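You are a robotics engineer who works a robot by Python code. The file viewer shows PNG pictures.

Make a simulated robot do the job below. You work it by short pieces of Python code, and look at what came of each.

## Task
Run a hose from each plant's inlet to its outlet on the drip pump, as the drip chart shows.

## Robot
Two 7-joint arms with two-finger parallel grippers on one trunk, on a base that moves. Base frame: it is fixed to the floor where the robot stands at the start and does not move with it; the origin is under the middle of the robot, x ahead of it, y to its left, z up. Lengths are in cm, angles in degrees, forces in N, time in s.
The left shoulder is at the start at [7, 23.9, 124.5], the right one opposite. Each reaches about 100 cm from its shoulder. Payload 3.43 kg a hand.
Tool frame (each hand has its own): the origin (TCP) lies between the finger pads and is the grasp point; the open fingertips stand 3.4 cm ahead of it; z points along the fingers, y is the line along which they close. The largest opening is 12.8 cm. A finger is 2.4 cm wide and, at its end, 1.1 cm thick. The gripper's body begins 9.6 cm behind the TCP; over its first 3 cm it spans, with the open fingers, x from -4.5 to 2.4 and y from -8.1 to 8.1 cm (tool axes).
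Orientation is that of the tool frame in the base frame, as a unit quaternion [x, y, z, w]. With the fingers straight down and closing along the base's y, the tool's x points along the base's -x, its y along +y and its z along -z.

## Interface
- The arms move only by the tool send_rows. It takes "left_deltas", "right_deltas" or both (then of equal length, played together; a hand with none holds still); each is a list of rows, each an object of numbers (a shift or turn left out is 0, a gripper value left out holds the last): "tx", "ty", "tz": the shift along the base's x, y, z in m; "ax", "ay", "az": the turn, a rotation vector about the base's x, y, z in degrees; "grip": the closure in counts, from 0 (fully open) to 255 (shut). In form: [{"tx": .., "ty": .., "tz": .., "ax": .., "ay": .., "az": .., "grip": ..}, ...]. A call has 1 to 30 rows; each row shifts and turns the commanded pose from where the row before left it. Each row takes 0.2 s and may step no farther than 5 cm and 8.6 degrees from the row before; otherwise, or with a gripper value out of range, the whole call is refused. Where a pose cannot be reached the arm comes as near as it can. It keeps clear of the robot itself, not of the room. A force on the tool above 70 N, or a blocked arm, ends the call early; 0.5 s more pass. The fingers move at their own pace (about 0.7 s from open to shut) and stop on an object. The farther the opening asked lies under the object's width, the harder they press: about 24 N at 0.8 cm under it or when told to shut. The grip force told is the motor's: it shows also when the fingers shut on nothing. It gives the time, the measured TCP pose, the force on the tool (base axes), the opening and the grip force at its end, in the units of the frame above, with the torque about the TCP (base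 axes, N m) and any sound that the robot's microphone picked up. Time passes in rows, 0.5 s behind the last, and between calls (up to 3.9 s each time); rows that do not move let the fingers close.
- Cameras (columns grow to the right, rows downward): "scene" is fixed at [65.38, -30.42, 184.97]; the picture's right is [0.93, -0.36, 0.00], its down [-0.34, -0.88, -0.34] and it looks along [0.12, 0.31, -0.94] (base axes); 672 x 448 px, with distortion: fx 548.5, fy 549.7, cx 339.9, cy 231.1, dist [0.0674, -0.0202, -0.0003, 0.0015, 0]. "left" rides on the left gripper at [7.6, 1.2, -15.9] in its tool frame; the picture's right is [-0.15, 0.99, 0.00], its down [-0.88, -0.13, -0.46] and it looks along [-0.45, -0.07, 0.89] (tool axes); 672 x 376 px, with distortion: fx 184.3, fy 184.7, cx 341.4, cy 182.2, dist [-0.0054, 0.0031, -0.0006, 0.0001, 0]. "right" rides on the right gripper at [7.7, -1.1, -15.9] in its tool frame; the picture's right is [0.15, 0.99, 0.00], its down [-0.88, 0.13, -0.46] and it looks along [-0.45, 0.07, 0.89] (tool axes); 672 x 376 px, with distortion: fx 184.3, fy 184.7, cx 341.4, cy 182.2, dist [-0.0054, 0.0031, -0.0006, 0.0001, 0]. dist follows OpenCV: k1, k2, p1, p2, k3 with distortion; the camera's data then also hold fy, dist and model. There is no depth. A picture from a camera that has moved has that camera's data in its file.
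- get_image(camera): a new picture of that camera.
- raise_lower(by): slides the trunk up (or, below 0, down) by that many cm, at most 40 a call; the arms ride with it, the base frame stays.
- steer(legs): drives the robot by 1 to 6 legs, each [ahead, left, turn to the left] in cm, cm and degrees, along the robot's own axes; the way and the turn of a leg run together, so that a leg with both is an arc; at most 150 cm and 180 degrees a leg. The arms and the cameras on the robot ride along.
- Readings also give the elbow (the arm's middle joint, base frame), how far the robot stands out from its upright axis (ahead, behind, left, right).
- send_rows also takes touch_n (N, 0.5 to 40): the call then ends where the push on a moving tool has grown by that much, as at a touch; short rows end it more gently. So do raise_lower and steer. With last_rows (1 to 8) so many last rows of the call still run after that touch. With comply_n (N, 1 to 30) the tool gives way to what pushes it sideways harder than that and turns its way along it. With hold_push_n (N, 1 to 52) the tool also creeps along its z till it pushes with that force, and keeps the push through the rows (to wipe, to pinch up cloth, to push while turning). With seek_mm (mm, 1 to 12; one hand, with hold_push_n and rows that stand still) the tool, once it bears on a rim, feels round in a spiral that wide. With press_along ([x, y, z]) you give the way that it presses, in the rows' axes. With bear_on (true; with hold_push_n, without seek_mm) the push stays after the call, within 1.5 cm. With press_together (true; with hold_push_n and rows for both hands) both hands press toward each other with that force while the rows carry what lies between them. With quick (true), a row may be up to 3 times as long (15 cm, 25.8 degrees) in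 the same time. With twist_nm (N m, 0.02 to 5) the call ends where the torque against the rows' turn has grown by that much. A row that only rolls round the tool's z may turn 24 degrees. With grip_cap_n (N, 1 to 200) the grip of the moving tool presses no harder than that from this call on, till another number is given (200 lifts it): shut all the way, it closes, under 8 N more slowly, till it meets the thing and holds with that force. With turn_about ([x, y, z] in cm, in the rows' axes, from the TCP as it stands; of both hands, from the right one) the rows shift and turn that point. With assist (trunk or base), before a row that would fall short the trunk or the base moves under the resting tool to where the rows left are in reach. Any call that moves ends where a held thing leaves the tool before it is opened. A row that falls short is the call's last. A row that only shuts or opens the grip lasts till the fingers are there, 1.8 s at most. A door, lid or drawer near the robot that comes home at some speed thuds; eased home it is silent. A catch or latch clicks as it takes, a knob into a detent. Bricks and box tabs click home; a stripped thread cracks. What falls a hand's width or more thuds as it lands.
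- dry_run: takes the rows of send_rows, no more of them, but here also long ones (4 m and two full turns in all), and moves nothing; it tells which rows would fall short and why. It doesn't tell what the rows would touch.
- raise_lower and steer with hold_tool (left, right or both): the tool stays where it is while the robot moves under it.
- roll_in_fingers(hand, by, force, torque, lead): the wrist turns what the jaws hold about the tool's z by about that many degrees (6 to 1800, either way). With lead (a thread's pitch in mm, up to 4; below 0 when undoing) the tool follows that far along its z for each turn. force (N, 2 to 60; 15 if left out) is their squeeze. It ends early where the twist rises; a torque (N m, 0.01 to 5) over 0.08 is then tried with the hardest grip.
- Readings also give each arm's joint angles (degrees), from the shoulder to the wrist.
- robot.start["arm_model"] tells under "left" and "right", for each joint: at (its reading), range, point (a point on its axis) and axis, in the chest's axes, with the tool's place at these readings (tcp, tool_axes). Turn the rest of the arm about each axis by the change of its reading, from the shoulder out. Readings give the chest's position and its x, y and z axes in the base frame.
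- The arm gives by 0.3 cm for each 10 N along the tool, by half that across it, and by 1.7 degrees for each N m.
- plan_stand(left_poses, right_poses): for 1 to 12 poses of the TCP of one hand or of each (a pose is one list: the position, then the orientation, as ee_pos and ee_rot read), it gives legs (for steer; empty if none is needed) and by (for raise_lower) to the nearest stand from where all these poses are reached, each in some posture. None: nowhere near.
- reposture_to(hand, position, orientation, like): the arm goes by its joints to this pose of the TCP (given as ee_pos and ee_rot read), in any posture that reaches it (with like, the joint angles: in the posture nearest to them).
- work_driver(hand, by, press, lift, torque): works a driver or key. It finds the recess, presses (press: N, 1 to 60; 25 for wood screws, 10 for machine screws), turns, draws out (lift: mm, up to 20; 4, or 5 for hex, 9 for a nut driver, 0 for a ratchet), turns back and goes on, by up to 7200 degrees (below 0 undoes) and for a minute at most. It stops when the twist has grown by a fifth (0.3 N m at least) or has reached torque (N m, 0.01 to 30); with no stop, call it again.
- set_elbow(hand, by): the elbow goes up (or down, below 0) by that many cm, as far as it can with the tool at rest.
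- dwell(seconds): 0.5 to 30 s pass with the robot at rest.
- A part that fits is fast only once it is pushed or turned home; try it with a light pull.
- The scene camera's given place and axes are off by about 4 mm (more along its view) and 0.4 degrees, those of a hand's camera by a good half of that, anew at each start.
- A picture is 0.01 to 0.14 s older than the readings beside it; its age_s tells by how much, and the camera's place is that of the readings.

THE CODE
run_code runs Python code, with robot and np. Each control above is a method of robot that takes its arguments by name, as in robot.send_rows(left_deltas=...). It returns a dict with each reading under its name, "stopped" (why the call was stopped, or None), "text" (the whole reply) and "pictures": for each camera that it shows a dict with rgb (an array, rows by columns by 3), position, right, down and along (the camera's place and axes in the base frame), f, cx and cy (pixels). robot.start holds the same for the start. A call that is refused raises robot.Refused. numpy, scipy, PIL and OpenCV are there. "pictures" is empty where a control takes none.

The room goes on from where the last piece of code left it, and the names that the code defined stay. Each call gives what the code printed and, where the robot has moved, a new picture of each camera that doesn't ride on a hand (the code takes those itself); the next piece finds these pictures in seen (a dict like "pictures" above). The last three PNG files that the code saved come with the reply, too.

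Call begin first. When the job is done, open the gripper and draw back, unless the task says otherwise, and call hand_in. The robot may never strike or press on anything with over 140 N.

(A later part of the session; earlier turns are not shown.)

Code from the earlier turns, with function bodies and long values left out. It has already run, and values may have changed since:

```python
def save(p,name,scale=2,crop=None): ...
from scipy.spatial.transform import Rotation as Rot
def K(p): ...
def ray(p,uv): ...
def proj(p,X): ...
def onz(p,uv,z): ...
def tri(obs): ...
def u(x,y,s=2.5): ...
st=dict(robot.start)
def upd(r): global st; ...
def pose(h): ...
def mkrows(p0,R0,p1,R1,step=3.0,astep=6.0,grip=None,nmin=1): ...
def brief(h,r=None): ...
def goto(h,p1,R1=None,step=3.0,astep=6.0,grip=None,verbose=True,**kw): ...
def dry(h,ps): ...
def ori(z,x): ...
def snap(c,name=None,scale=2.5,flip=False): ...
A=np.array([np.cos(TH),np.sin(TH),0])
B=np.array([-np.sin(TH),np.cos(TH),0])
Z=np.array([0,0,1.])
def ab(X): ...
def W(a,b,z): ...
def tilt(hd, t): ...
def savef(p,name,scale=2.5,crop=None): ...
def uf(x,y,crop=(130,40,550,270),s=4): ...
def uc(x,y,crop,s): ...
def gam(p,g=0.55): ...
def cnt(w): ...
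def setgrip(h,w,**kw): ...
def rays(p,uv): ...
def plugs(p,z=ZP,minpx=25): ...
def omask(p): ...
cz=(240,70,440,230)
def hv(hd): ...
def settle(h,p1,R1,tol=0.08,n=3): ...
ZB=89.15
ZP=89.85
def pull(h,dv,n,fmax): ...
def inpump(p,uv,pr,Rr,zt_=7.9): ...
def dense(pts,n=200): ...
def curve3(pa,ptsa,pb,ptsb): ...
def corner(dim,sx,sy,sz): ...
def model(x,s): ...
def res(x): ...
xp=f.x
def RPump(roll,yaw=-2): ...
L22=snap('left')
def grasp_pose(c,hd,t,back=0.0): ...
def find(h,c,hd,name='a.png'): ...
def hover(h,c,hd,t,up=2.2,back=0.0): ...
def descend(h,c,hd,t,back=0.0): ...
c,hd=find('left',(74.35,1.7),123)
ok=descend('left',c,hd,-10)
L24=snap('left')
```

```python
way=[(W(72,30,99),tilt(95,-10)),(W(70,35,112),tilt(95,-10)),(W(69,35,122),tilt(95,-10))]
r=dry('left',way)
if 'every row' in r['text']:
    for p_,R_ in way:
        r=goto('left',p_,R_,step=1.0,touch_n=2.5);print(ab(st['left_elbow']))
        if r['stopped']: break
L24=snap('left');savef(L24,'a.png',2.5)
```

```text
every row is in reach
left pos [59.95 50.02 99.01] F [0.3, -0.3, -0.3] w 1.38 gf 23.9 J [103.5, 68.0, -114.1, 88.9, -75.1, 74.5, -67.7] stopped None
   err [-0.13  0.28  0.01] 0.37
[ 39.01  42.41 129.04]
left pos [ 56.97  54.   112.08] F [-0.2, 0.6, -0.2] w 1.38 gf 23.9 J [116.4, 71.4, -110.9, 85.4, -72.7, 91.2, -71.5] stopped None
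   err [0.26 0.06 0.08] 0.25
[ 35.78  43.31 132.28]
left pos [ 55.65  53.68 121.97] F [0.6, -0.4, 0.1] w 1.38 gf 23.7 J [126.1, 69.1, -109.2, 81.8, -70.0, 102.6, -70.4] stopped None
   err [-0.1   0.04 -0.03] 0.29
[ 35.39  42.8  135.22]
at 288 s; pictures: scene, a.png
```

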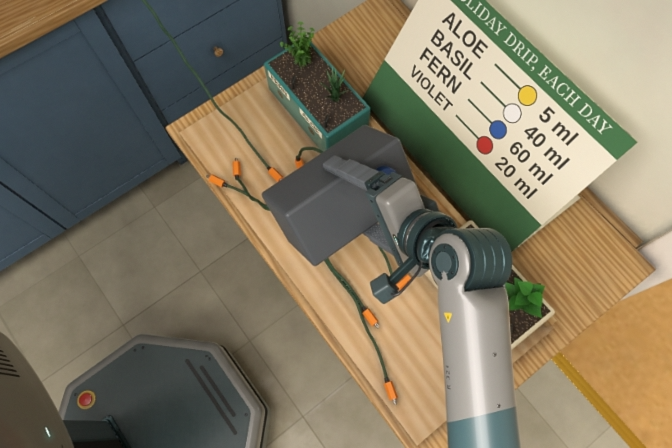

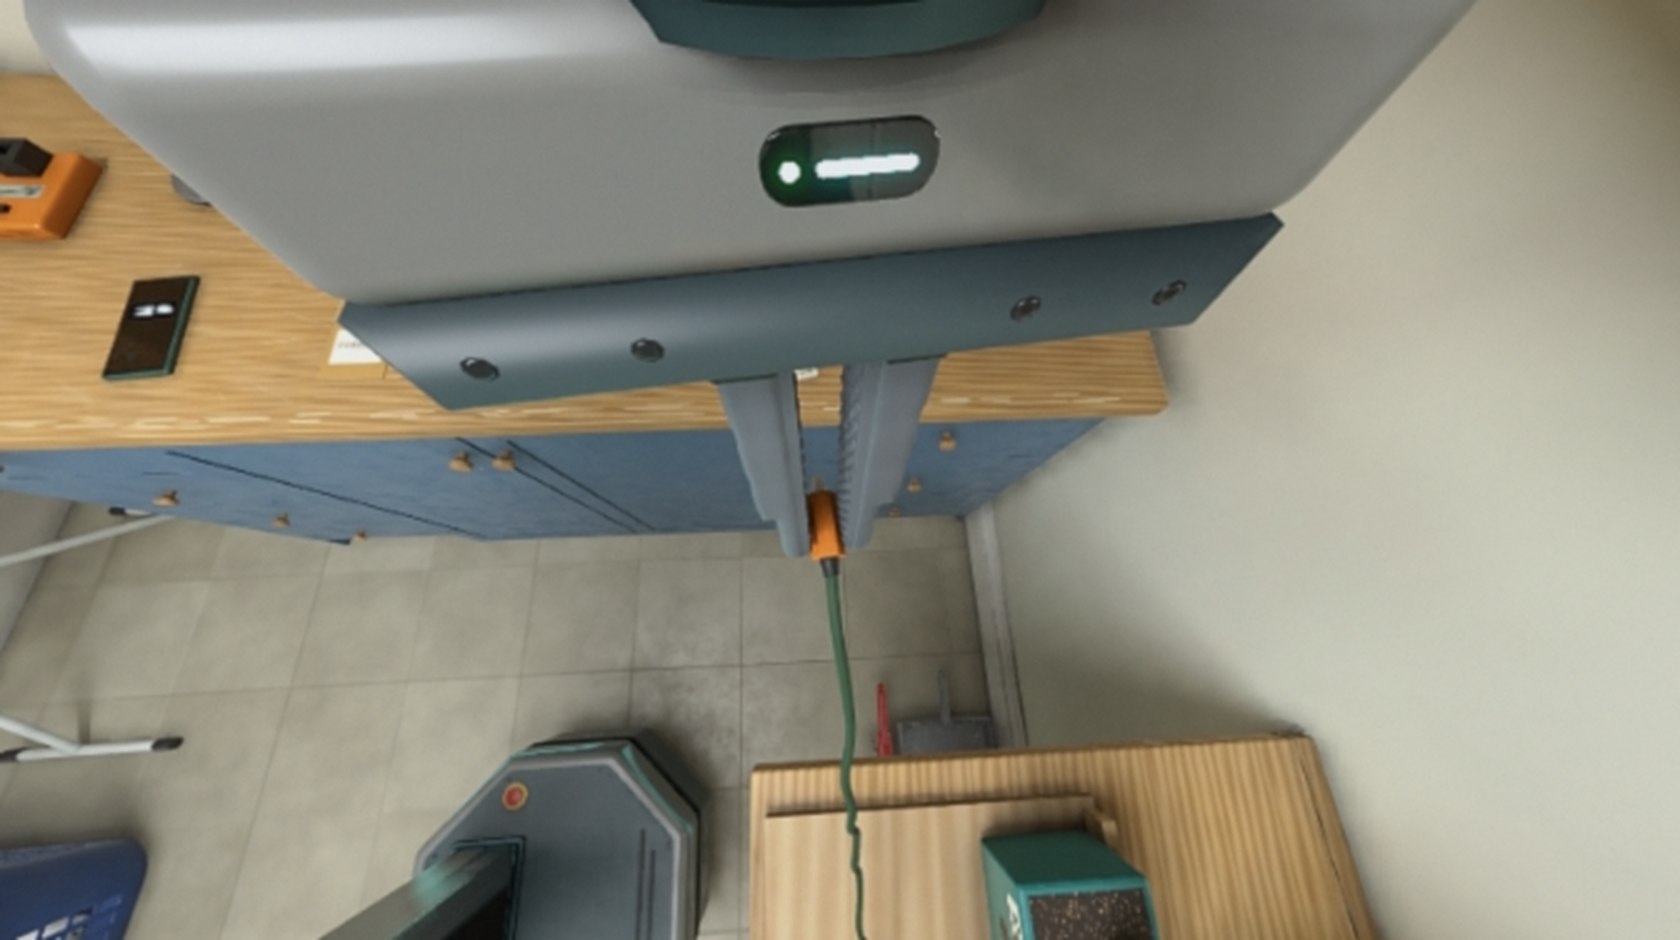

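```python
way=[(W(70,31,132),tilt(95,-10))]
r=dry('left',way)
if 'every row' in r['text']:
    r=goto('left',*way[0],step=1.0,touch_n=2.5)
for q in [(990,700),(940,655),(895,610),(855,560),(835,515),(830,470),(830,430),(835,410),(860,385)]: print(ab(onz(L22,uf(*q),89.4)))
S24=snap('scene');save(S24,'a.png',5,(190,70,400,280))
```

```text
every row is in reach
left pos [ 57.86  49.91 132.08] F [-0.3, 0.2, 0.4] w 1.38 gf 24.1 J [131.0, 60.5, -105.8, 74.8, -66.1, 110.9, -66.4] stopped None
   err [-0.02 -0.2   0.08] 0.28
[63.75 -2.04 89.4 ]
[65.08 -4.71 89.4 ]
[66.5  -7.96 89.4 ]
[ 68.04 -12.47  89.4 ]
[ 68.97 -17.57  89.4 ]
[ 69.24 -24.07  89.4 ]
[ 69.22 -31.73  89.4 ]
[ 68.82 -36.42  89.4 ]
[ 66.54 -42.85  89.4 ]
at 293 s; pictures: scene, a.png
```

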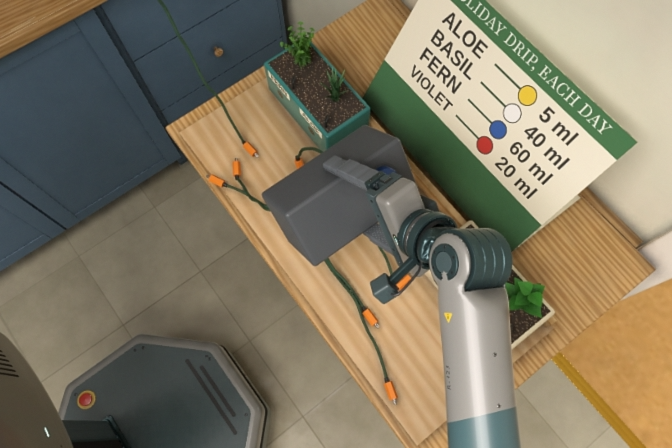

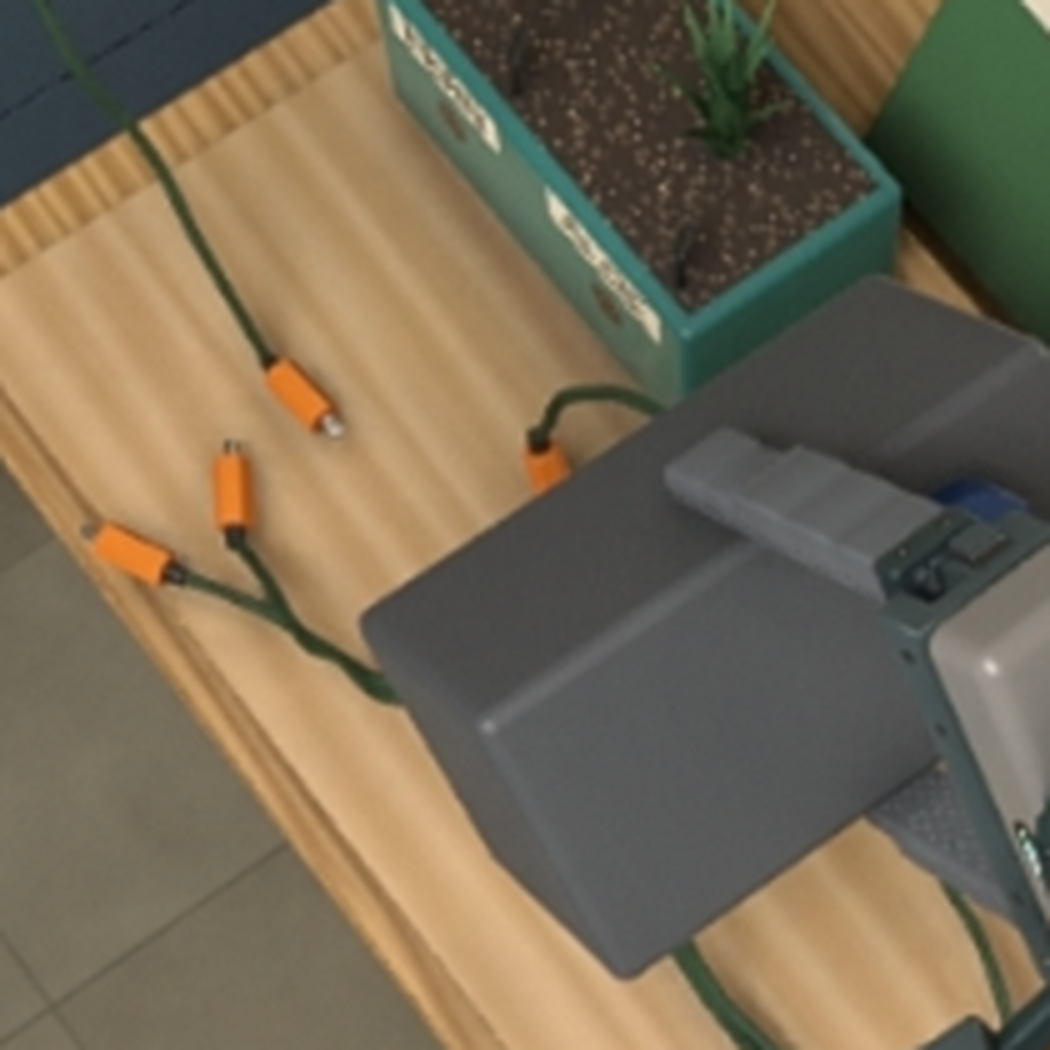

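```python
cen=np.array([0.5,0,4.0]);Rp_=Rot.from_rotvec([0,xp[2],0])
def pump_by_edge(a,b,z,roll,yaw=-2):
    R_=RPump(roll,yaw);return W(a,b,z)-R_.apply(cen+Rp_.apply([0,-5.1,5.0])),R_
def gopump(a,b,z,roll,**kw):
    p_,R_=pump_by_edge(a,b,z,roll);return goto('right',p_,R_,step=0.35,astep=1.3,**kw)
dry('right',[pump_by_edge(78.5,-22,97,45),pump_by_edge(80.5,-22.1,93,35),pump_by_edge(80.5,-22.1,90.5,20),pump_by_edge(80.5,-22.1,90.3,0)])
gopump(78.5,-22,97,45)
S24=snap('scene');save(S24,'a.png',5,(190,70,400,280))
gopump(80.0,-22.1,94,40)
S25=snap('scene');save(S25,'b.png',5,(190,70,400,280))
R25=snap('right','right.png');print(st['right_ft_torque'])
```

```text
every row is in reach
right pos [ 82.81  -0.76 106.77] F [0.2, 0.3, -18.2] w 10.21 gf 24.1 J [74.4, 33.6, -67.9, 89.3, -73.5, 68.6, -130.5] stopped None
   err [-0.1  -0.22 -0.18] 0.23
right pos [ 84.32   0.6  104.28] F [0.3, -0.3, -17.7] w 10.21 gf 23.7 J [75.2, 30.0, -70.4, 84.1, -76.2, 70.3, -131.5] stopped None
   err [ 0.17 -0.05  0.13] 0.75
[-0.34, -0.09, -0.04]
at 300 s; pictures: scene, a.png, b.png, right.png
```

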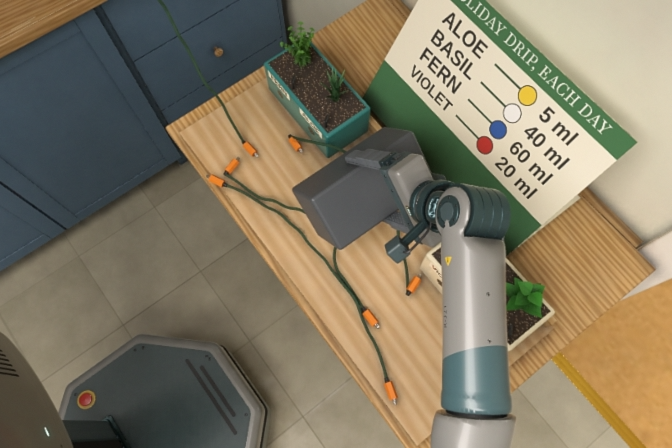

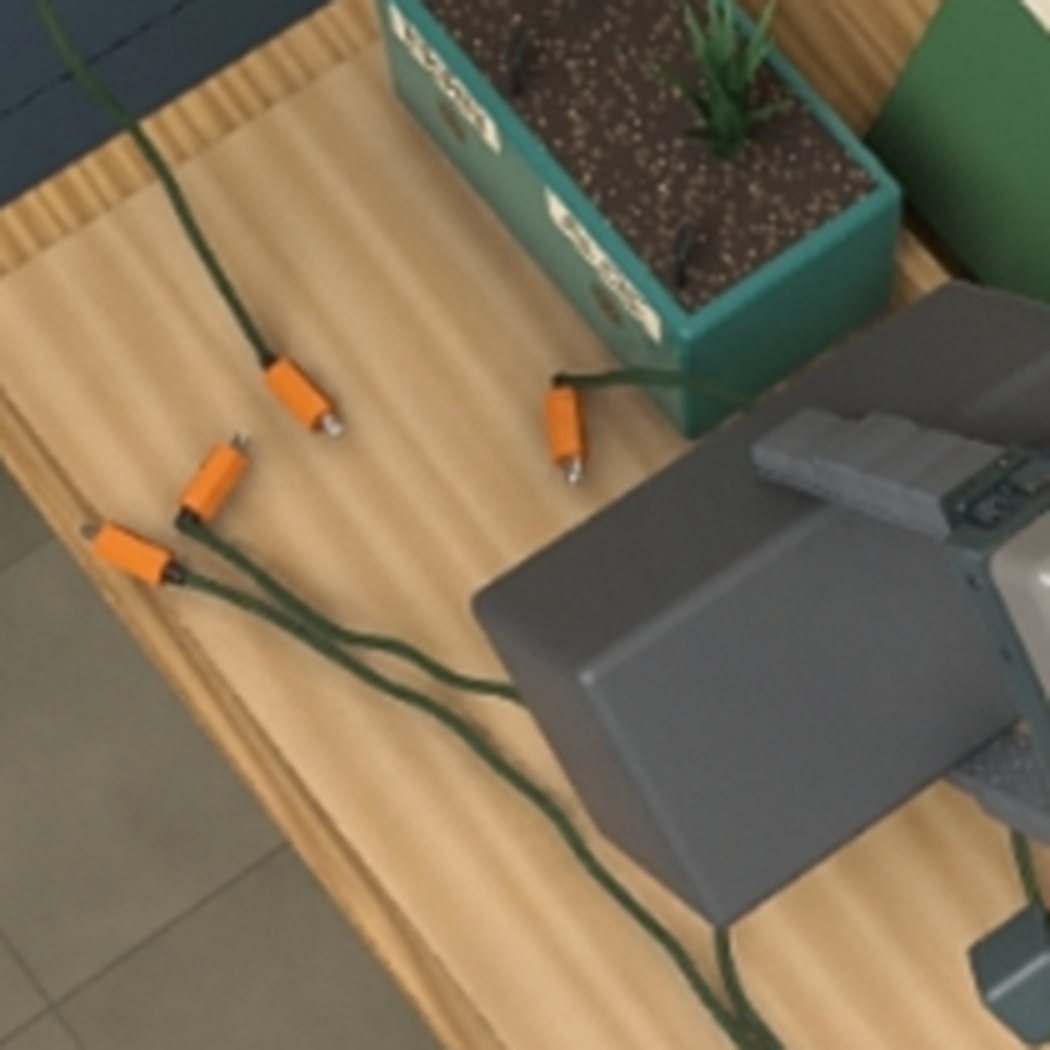

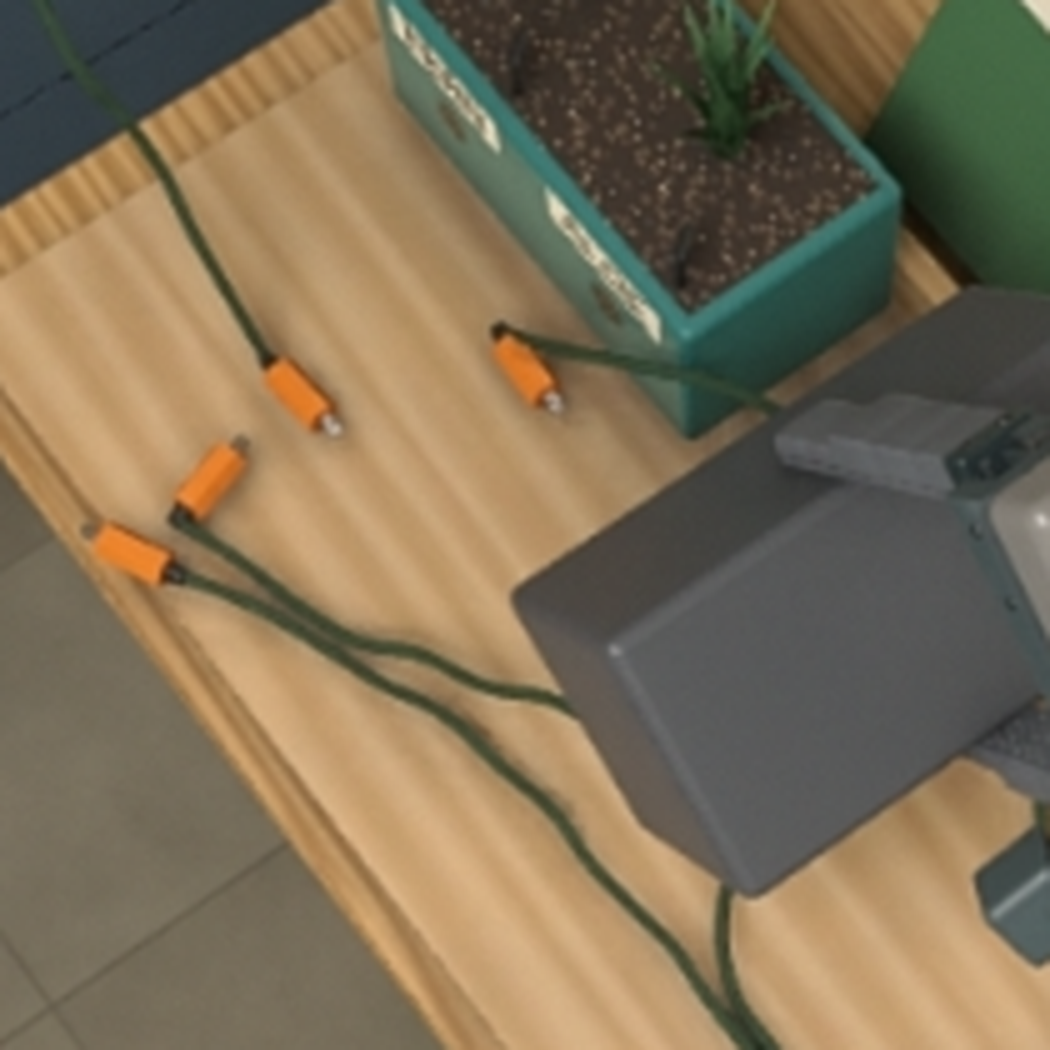

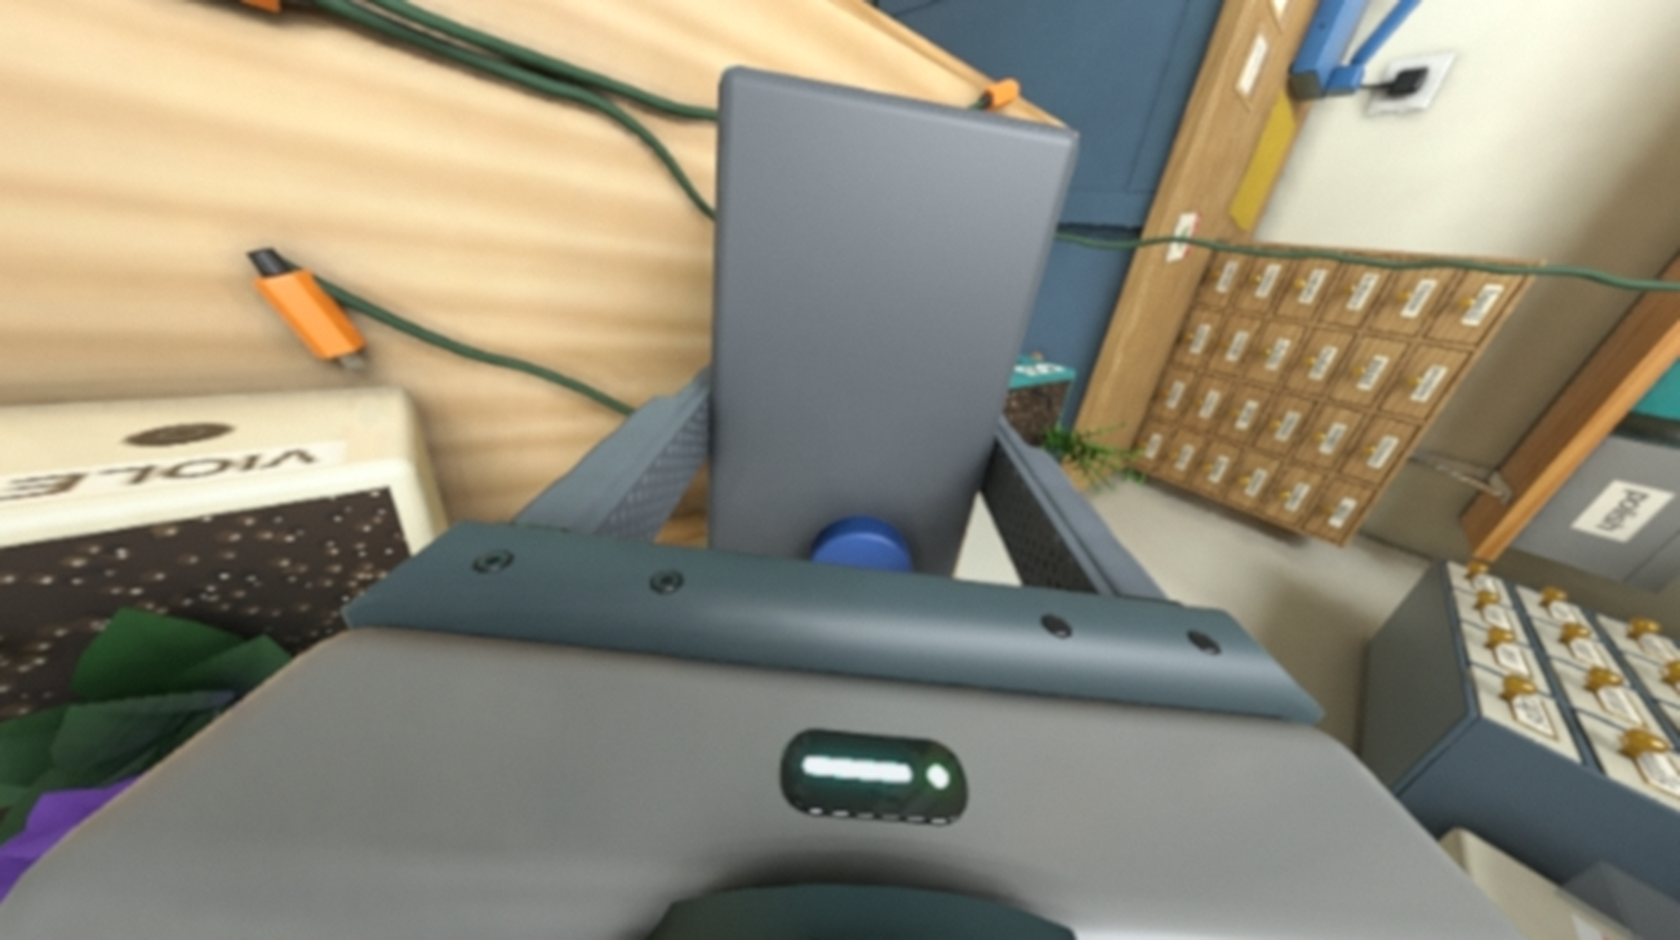

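```python
gopump(80.5,-22.1,92.3,22)
gopump(80.5,-22.1,90.6,0);print(st['right_ft_torque'])
for i in range(14):
    r=upd(robot.send_rows(right_deltas=[{'tz':-0.0015},{},{}]))
    print(ab(r['right_ee_pos']),r['right_force'],r['right_ft_torque'])
    if r['right_force'][2]>-2.0: break
R25=snap('right','right.png')
```

```text
right pos [ 83.59   4.03 102.54] F [0.0, -1.1, -16.6] w 10.2 gf 24.1 J [82.8, 20.3, -79.4, 79.3, -84.4, 79.3, -121.6] stopped None
   err [-0.2   0.12  0.02] 0.1
right pos [82.9   7.62 99.7 ] F [0.8, -2.1, -15.4] w 10.2 gf 24.1 J [87.6, 5.0, -89.5, 65.8, -89.8, 90.9, -117.7] stopped None
   err [0.07 0.1  0.13] 0.47
[-0.34, 0.03, 0.08]
[ 81.5  -16.99  99.64] [1.2, -2.8, -14.0] [-0.32, 0.04, 0.07]
[ 81.51 -16.96  99.38] [1.0, -2.9, -13.0] [-0.29, 0.11, 0.05]
[ 81.58 -16.92  99.36] [1.6, -3.5, -12.6] [-0.34, 0.06, 0.07]
[ 81.58 -16.92  99.35] [1.3, -3.8, -10.6] [-0.38, 0.07, 0.06]
[ 81.62 -17.06  99.16] [0.8, -4.2, -10.6] [-0.43, 0.13, 0.03]
[ 81.57 -17.13  98.96] [2.5, -3.5, -7.7] [-0.5, 0.21, 0.07]
[ 81.58 -17.13  98.93] [2.0, -3.7, -7.1] [-0.48, 0.24, 0.07]
[ 81.53 -17.02  98.88] [4.1, -3.2, -3.9] [-0.59, 0.26, 0.08]
[ 81.53 -17.01  98.83] [4.8, -2.2, -2.8] [-0.61, 0.29, 0.19]
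[ 81.66 -17.08  98.81] [6.1, -3.6, -2.8] [-0.65, 0.34, 0.18]
[ 81.68 -17.11  98.77] [6.0, -2.5, 0.7] [-0.65, 0.32, 0.15]
at 316 s; pictures: scene, right.png
```

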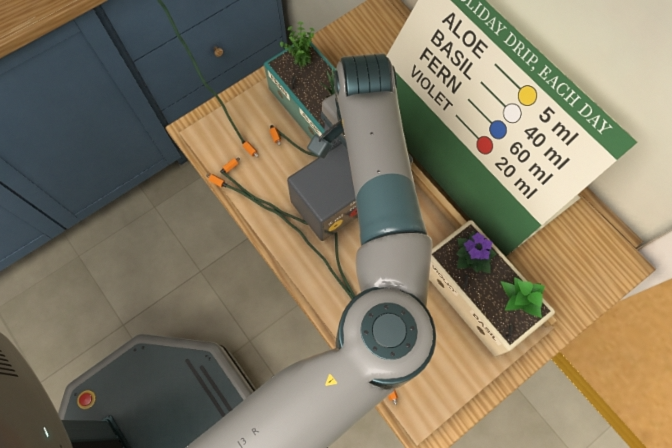

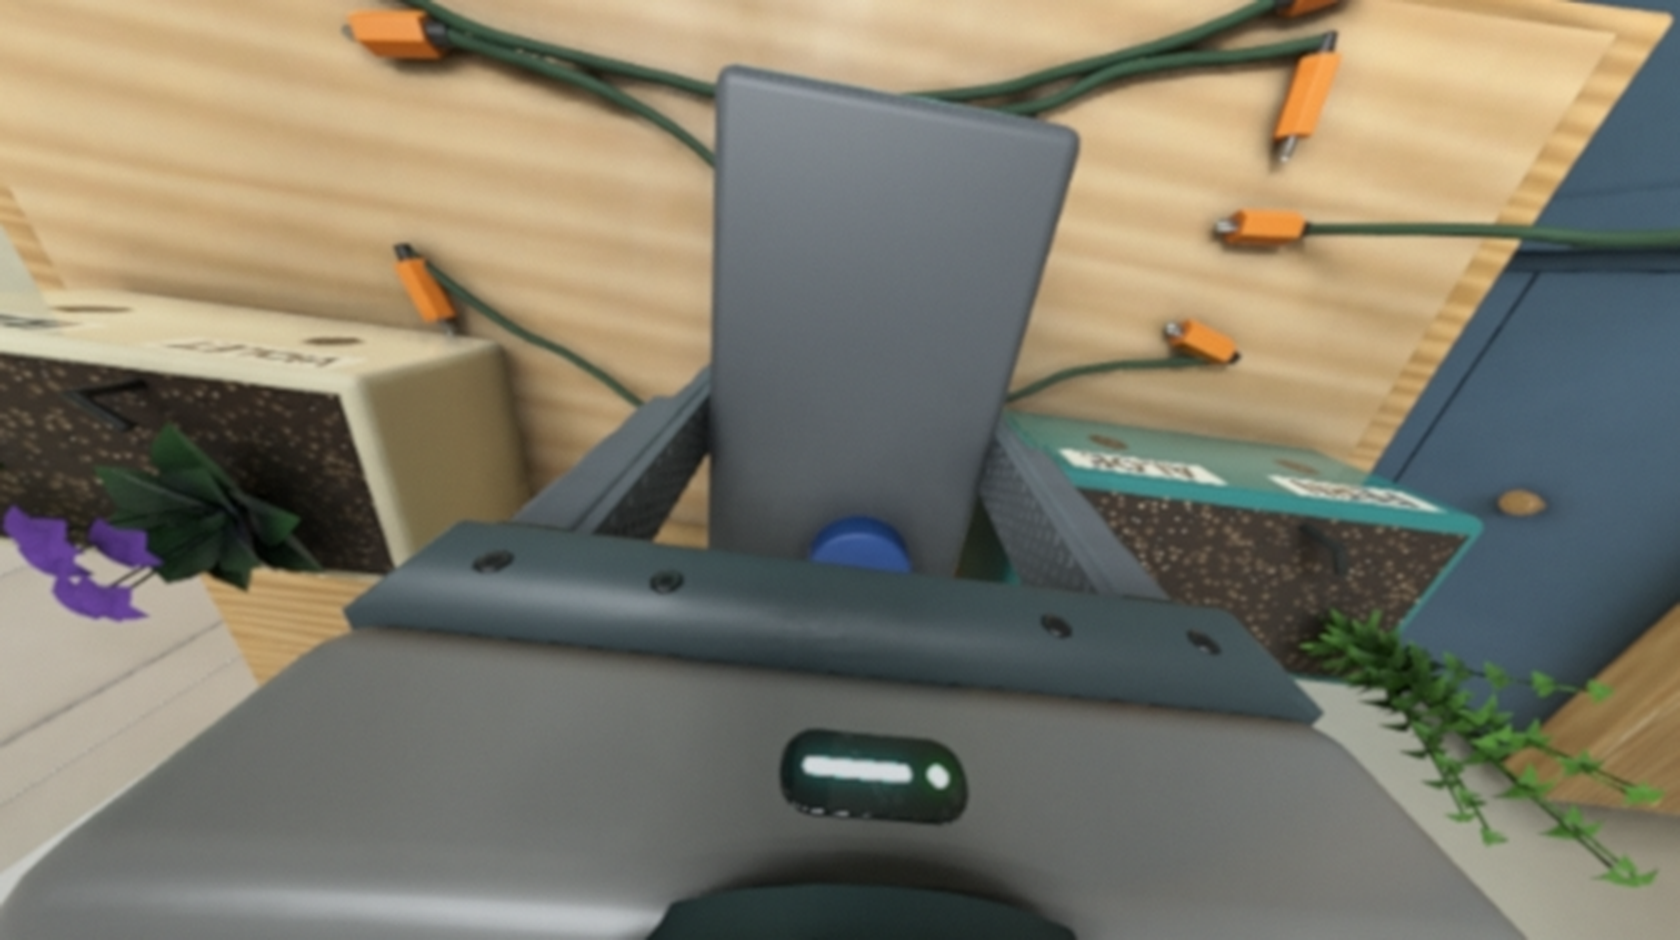

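```python
for i in range(5):
    rv=0.6*B+0.25*A*(-1)
    r=upd(robot.send_rows(right_deltas=[{'ax':rv[0],'ay':rv[1]},{},{}],turn_about=list(W(-7,-2,-9))))
    print(ab(r['right_ee_pos']),r['right_force'],r['right_ft_torque'])
    if abs(np.array(r['right_ft_torque'])@B)<0.15 or r['right_force'][2]>8: break
R25=snap('right','right.png')
```

```text
[ 81.63 -17.15  98.77] [4.8, -3.7, 0.7] [-0.44, 0.18, 0.06]
[ 81.89 -17.08  98.69] [4.1, -3.8, -0.4] [-0.27, 0.17, 0.07]
[ 81.94 -17.17  98.62] [1.7, -7.1, 0.9] [-0.13, 0.01, 0.11]
at 318 s; pictures: scene, right.png
```

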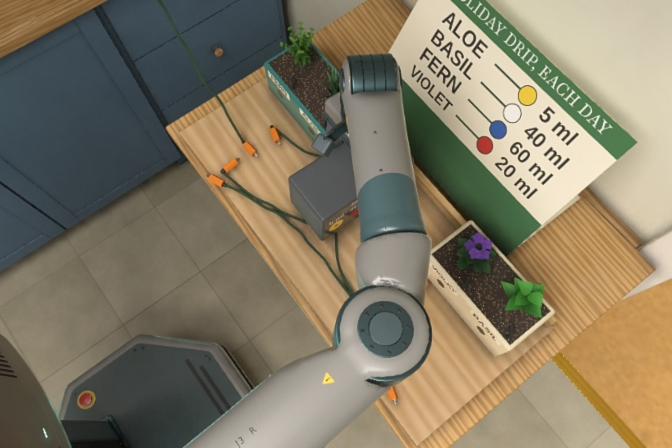

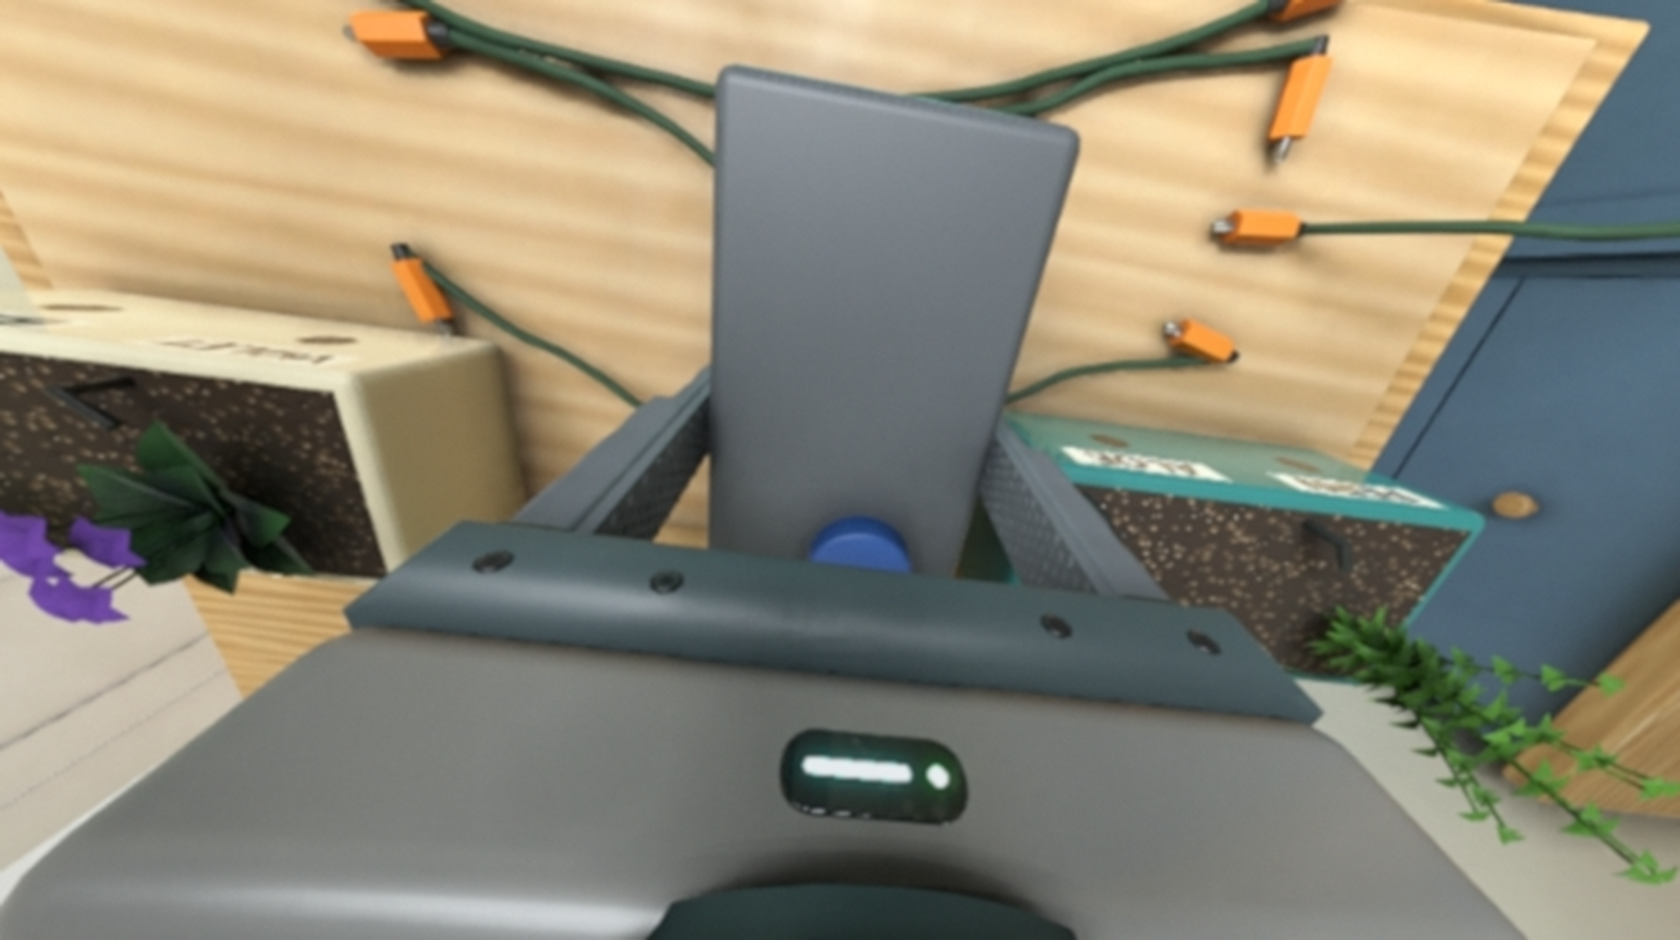

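```python
r=upd(robot.send_rows(right_deltas=[{'ty':-0.001},{'ty':-0.001},{},{}]));print(r['right_force'],r['right_ft_torque'])
r=upd(robot.send_rows(right_deltas=[{'grip':cnt(10.0)},{'grip':cnt(10.3)},{'grip':cnt(10.6)},{'grip':cnt(11.0)},{'grip':cnt(11.3)},{},{}]));brief('right');print(r['text'][-200:])
p,Rr=pose('right')
r=goto('right',p+8*Z,Rr,step=0.8,touch_n=4)
R26=snap('right','right.png')
if not r['stopped']:
    goto('right',W(72,-36,112),tilt(0,0),grip=0)
    R27=snap('right','a.png')
```

```text
[2.9, -4.3, 1.6] [-0.03, 0.1, 0.02]
right pos [83.46  7.54 98.92] F [-0.8, -0.9, 0.1] w 11.3 gf 0.1 J [87.0, 3.6, -89.9, 61.7, -89.2, 91.8, -120.2] stopped None
 y, heading: [18.14, -15.59, 16.4]
stands out: [76.7, 29.9, 67.4, 30.7]
chest position: [18.66, -15.02, 125.93]
chest axes: [[0.958, 0.2866, -0.0044], [-0.2866, 0.958, -0.0023], [0.0035, 0.0034, 1.0]]
right pos [ 83.01   7.59 105.64] F [0.3, 0.1, 0.5] w 11.3 gf 0.0 J [92.0, 3.6, -87.6, 62.3, -86.1, 96.4, -119.3] stopped None
   err [-0.45  0.05 -1.28] 0.16
right pos [ 79.56 -13.37 111.98] F [0.3, -0.9, 0.8] w 12.78 gf 0.1 J [96.4, 34.4, -82.6, 102.4, -82.7, 99.6, -111.6] stopped None
   err [ 0.18  0.01 -0.02] 0.27
at 329 s; pictures: scene, right.png, a.png
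```

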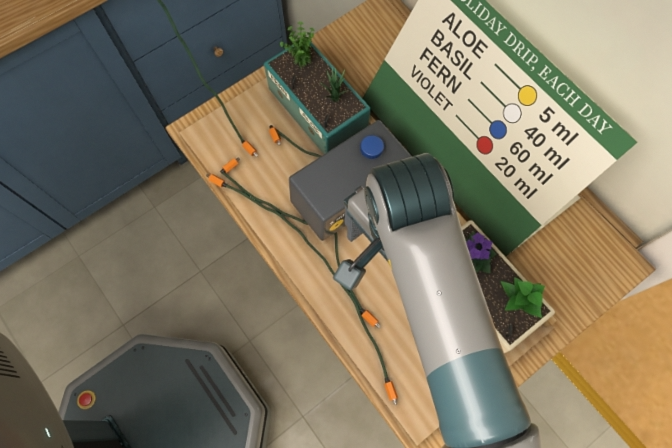

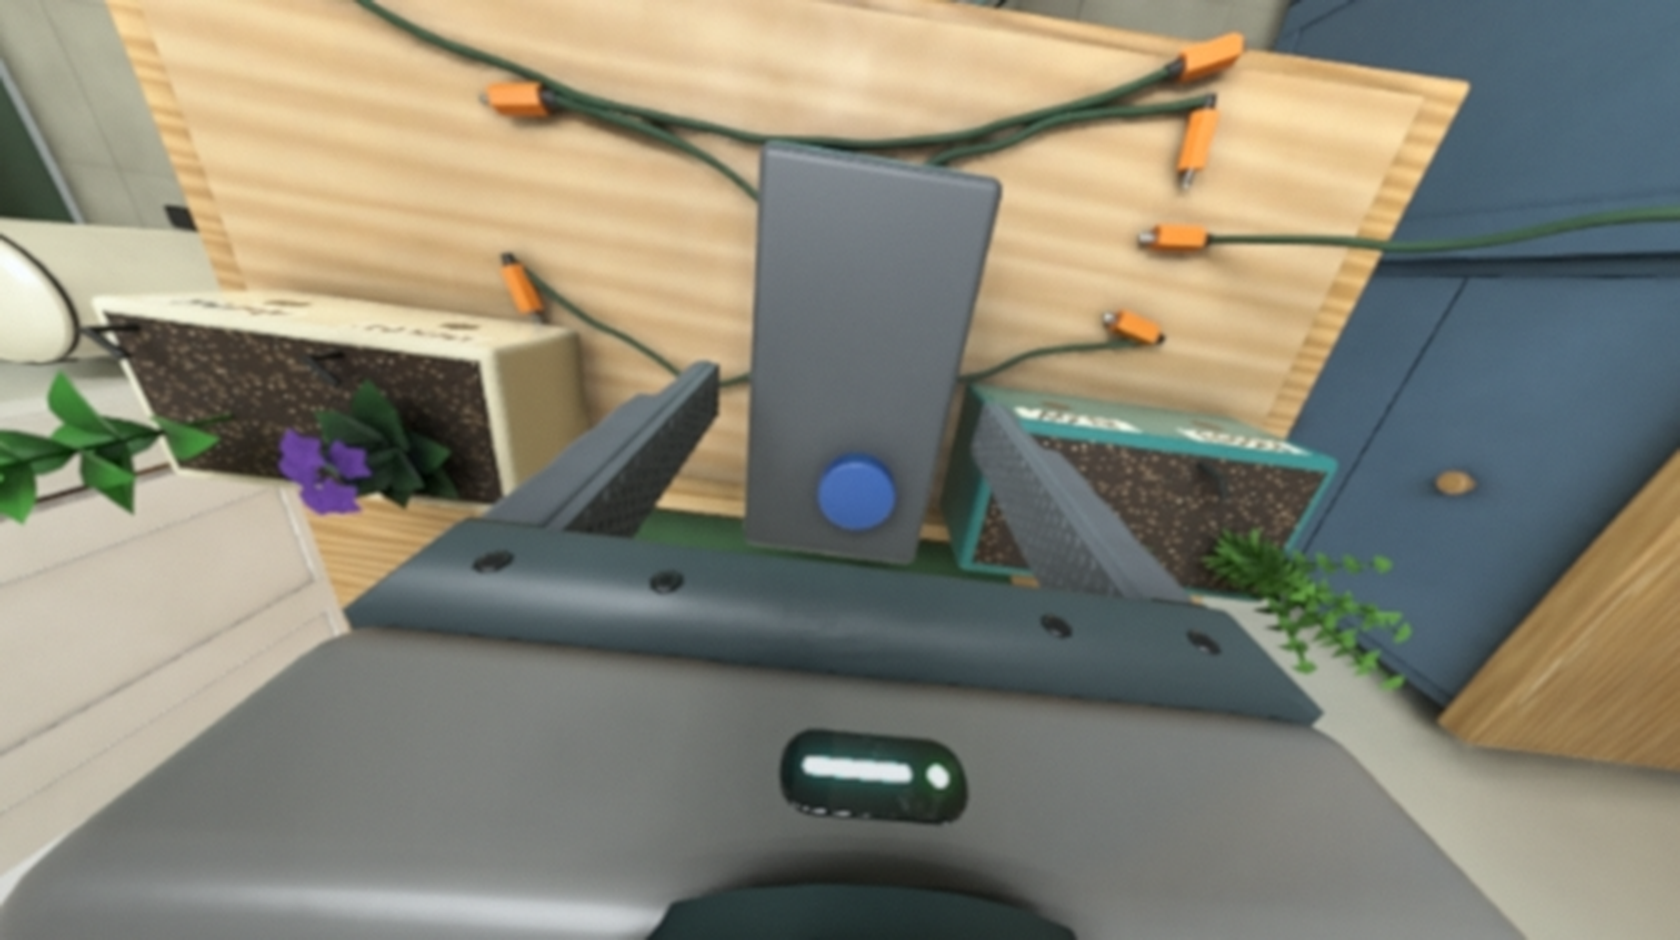

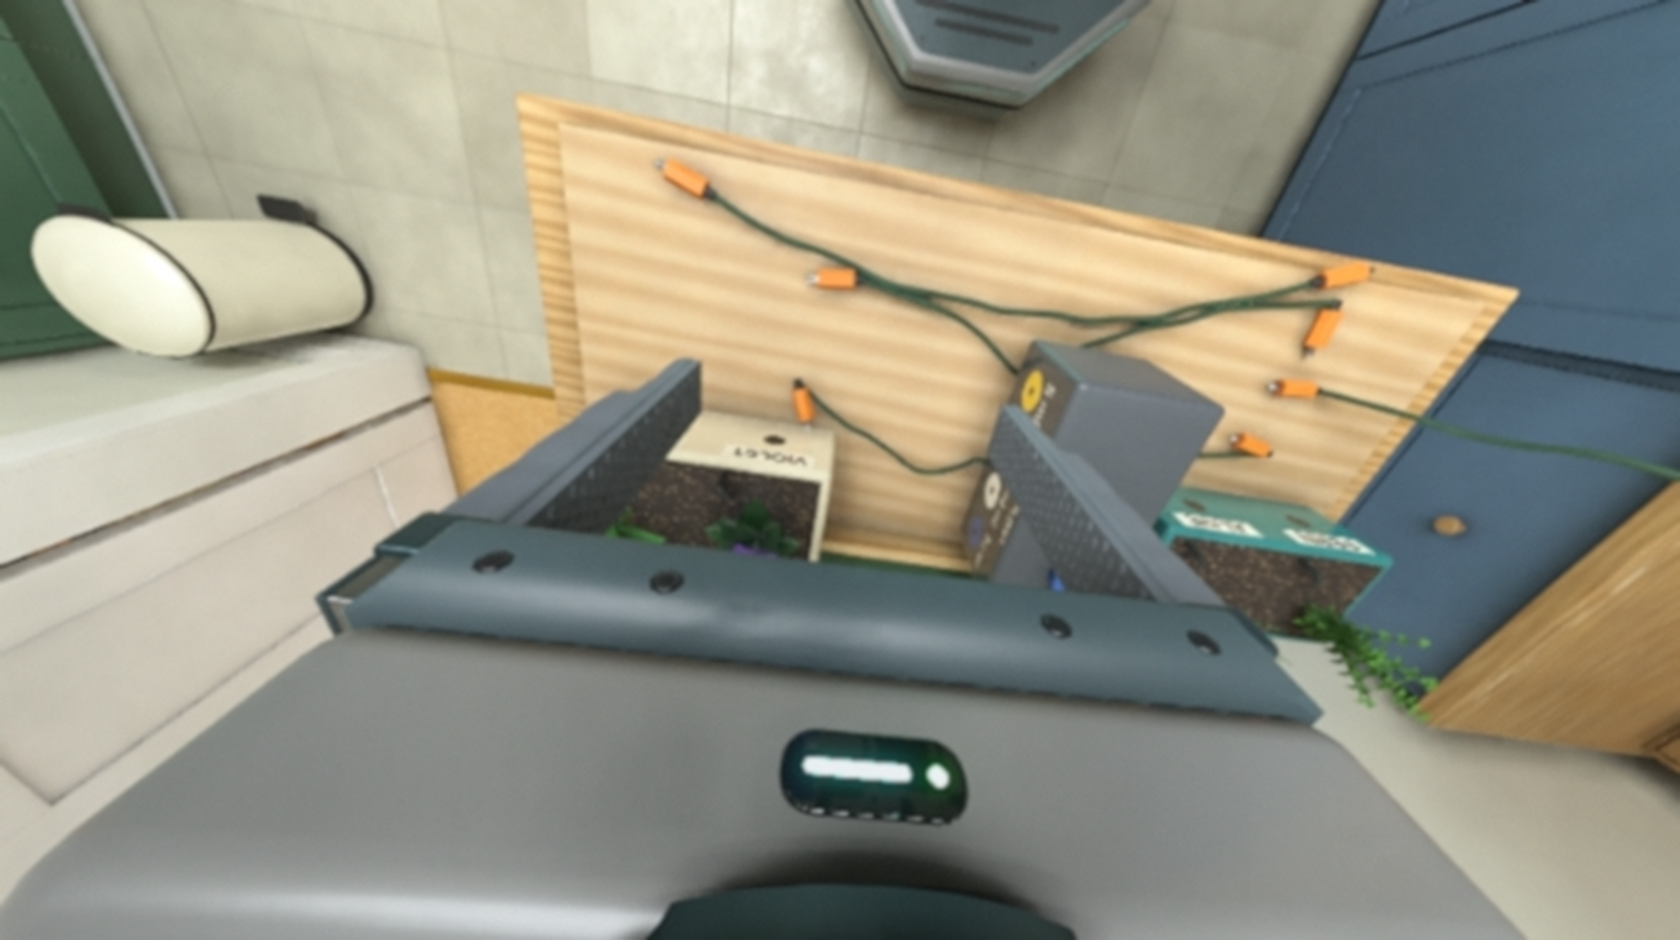

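```python
for q in [(960,380),(990,372),(1020,358),(1070,348),(1130,343),(1162,340)]: print(ab(onz(R26,u(*q),89.45)))
S26=snap('scene');save(S26,'a.png',6,(200,110,380,260))
for n,o_ in [('FL',[(R26,u(997,182)),(R27,u(1220,410))]),('FR',[(R26,u(766,147)),(R27,u(1078,381))]),('BR',[(R26,u(748,541))]),('BL',[(R26,u(914,561))])]:
    if len(o_)>1: X,e=tri(o_);print(n,ab(X),e)
    else: print(n,ab(onz(o_[0][0],o_[0][1],99.2)))
pr,Rr=pose('right')
```

```text
[81.94 -9.71 89.45]
[81.13 -7.71 89.45]
[79.92 -5.84 89.45]
[78.84 -2.56 89.45]
[78.03  1.46 89.45]
[77.58  3.58 89.45]
FL [ 71.55 -12.55 100.38] [0.09, 0.09]
FR [ 71.25 -22.07 100.02] [0.01, 0.01]
BR [ 90.77 -22.49  99.2 ]
BL [ 90.96 -12.63  99.2 ]
at 329 s; pictures: a.png
```

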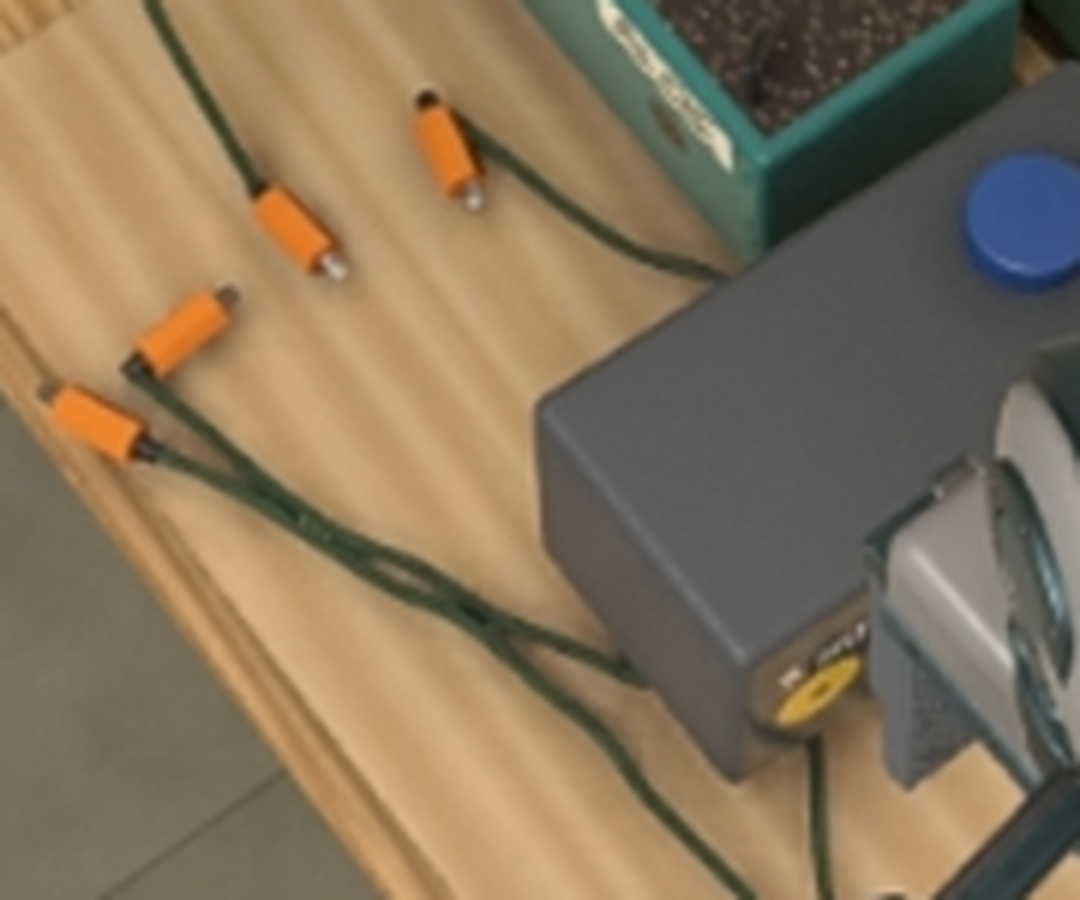

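```python
def path(p,pts,z=89.45,s=2.5):
    X=np.array([ab(onz(p,u(*q,s),z)) for q in pts]);print(X[:,:2].tolist().__repr__()[:0],np.round(X[:,:2],1).tolist(),'len',np.linalg.norm(np.diff(X,axis=0),axis=1).sum().round(1));return X
path(R27,[(1017,373),(990,345),(960,319),(930,303),(900,293),(862,277)])
path(R27,[(1085,347),(1130,333),(1170,322),(1210,311),(1260,304),(1338,303)])
path(R27,[(988,460),(950,470),(920,470),(880,442),(840,421),(800,385)])
ps=plugs(R27)
```

```text
[[73.9, -21.8], [72.0, -24.8], [70.3, -27.8], [69.4, -30.5], [69.1, -33.0], [68.3, -36.2]] len 15.6
 [[70.9, -16.9], [69.2, -13.6], [67.9, -10.8], [66.6, -8.0], [65.5, -4.3], [64.5, 1.8]] len 19.9
 [[82.4, -21.9], [84.0, -25.2], [84.5, -28.0], [82.2, -32.3], [80.7, -36.2], [77.8, -40.1]] len 20.4
plug [ 63.91 -49.41] ang 75.6 L 2.50 W 1.61 n 75 [275.28  72.48]
plug [62.65  0.26] ang 105.6 L 3.14 W 1.13 n 96 [536.07 110.21]
plug [ 68.76 -38.07] ang 95.8 L 2.48 W 1.39 n 99 [334.65 111.44]
plug [66.5  1.1] ang 5.8 L 2.84 W 1.81 n 130 [527.86 130.92]
plug [71.53  2.12] ang 89.7 L 3.34 W 1.24 n 87 [517.93 155.32]
plug [ 79.39 -39.62] ang 20.4 L 2.86 W 1.43 n 83 [321.07 161.29]
plug [77.12  1.28] ang 77.9 L 3.33 W 1.28 n 75 [500.21 177.97]
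at 329 s; pictures: none, as the robot has not moved
```

```python
views=[]
for p_,R_ in [(W(73,-41.5,101),tilt(0,25)),(W(74,-51,100),tilt(0,25)),(W(73,-46,99),tilt(-35,15))]:
    goto('right',p_,R_,step=2);v=snap('right');v['pose']=pose('right');views.append(v)
for v,n in zip(views,'abc'): savef(v,n+'.png',4,(130,40,550,270))
```

```text
right pos [ 81.9  -18.3  100.83] F [-0.2, 0.3, -0.4] w 12.78 gf 0.1 J [85.6, 47.2, -87.9, 123.4, -117.7, 84.3, -103.2] stopped None
   err [-0.04  0.04 -0.17] 0.23
right pos [ 85.71 -27.12  99.94] F [0.1, 0.9, 0.9] w 12.78 gf 0.2 J [86.2, 58.4, -89.4, 120.5, -115.9, 77.4, -115.8] stopped None
   err [ 0.03  0.02 -0.06] 0.53
right pos [ 83.18 -22.68  99.16] F [-0.2, 0.4, -0.5] w 12.78 gf 0.1 J [85.6, 45.8, -87.1, 114.1, -107.8, 94.1, -77.9] stopped None
   err [-0.08 -0.03  0.16] 0.24
at 335 s; pictures: scene, a.png, b.png, c.png
```

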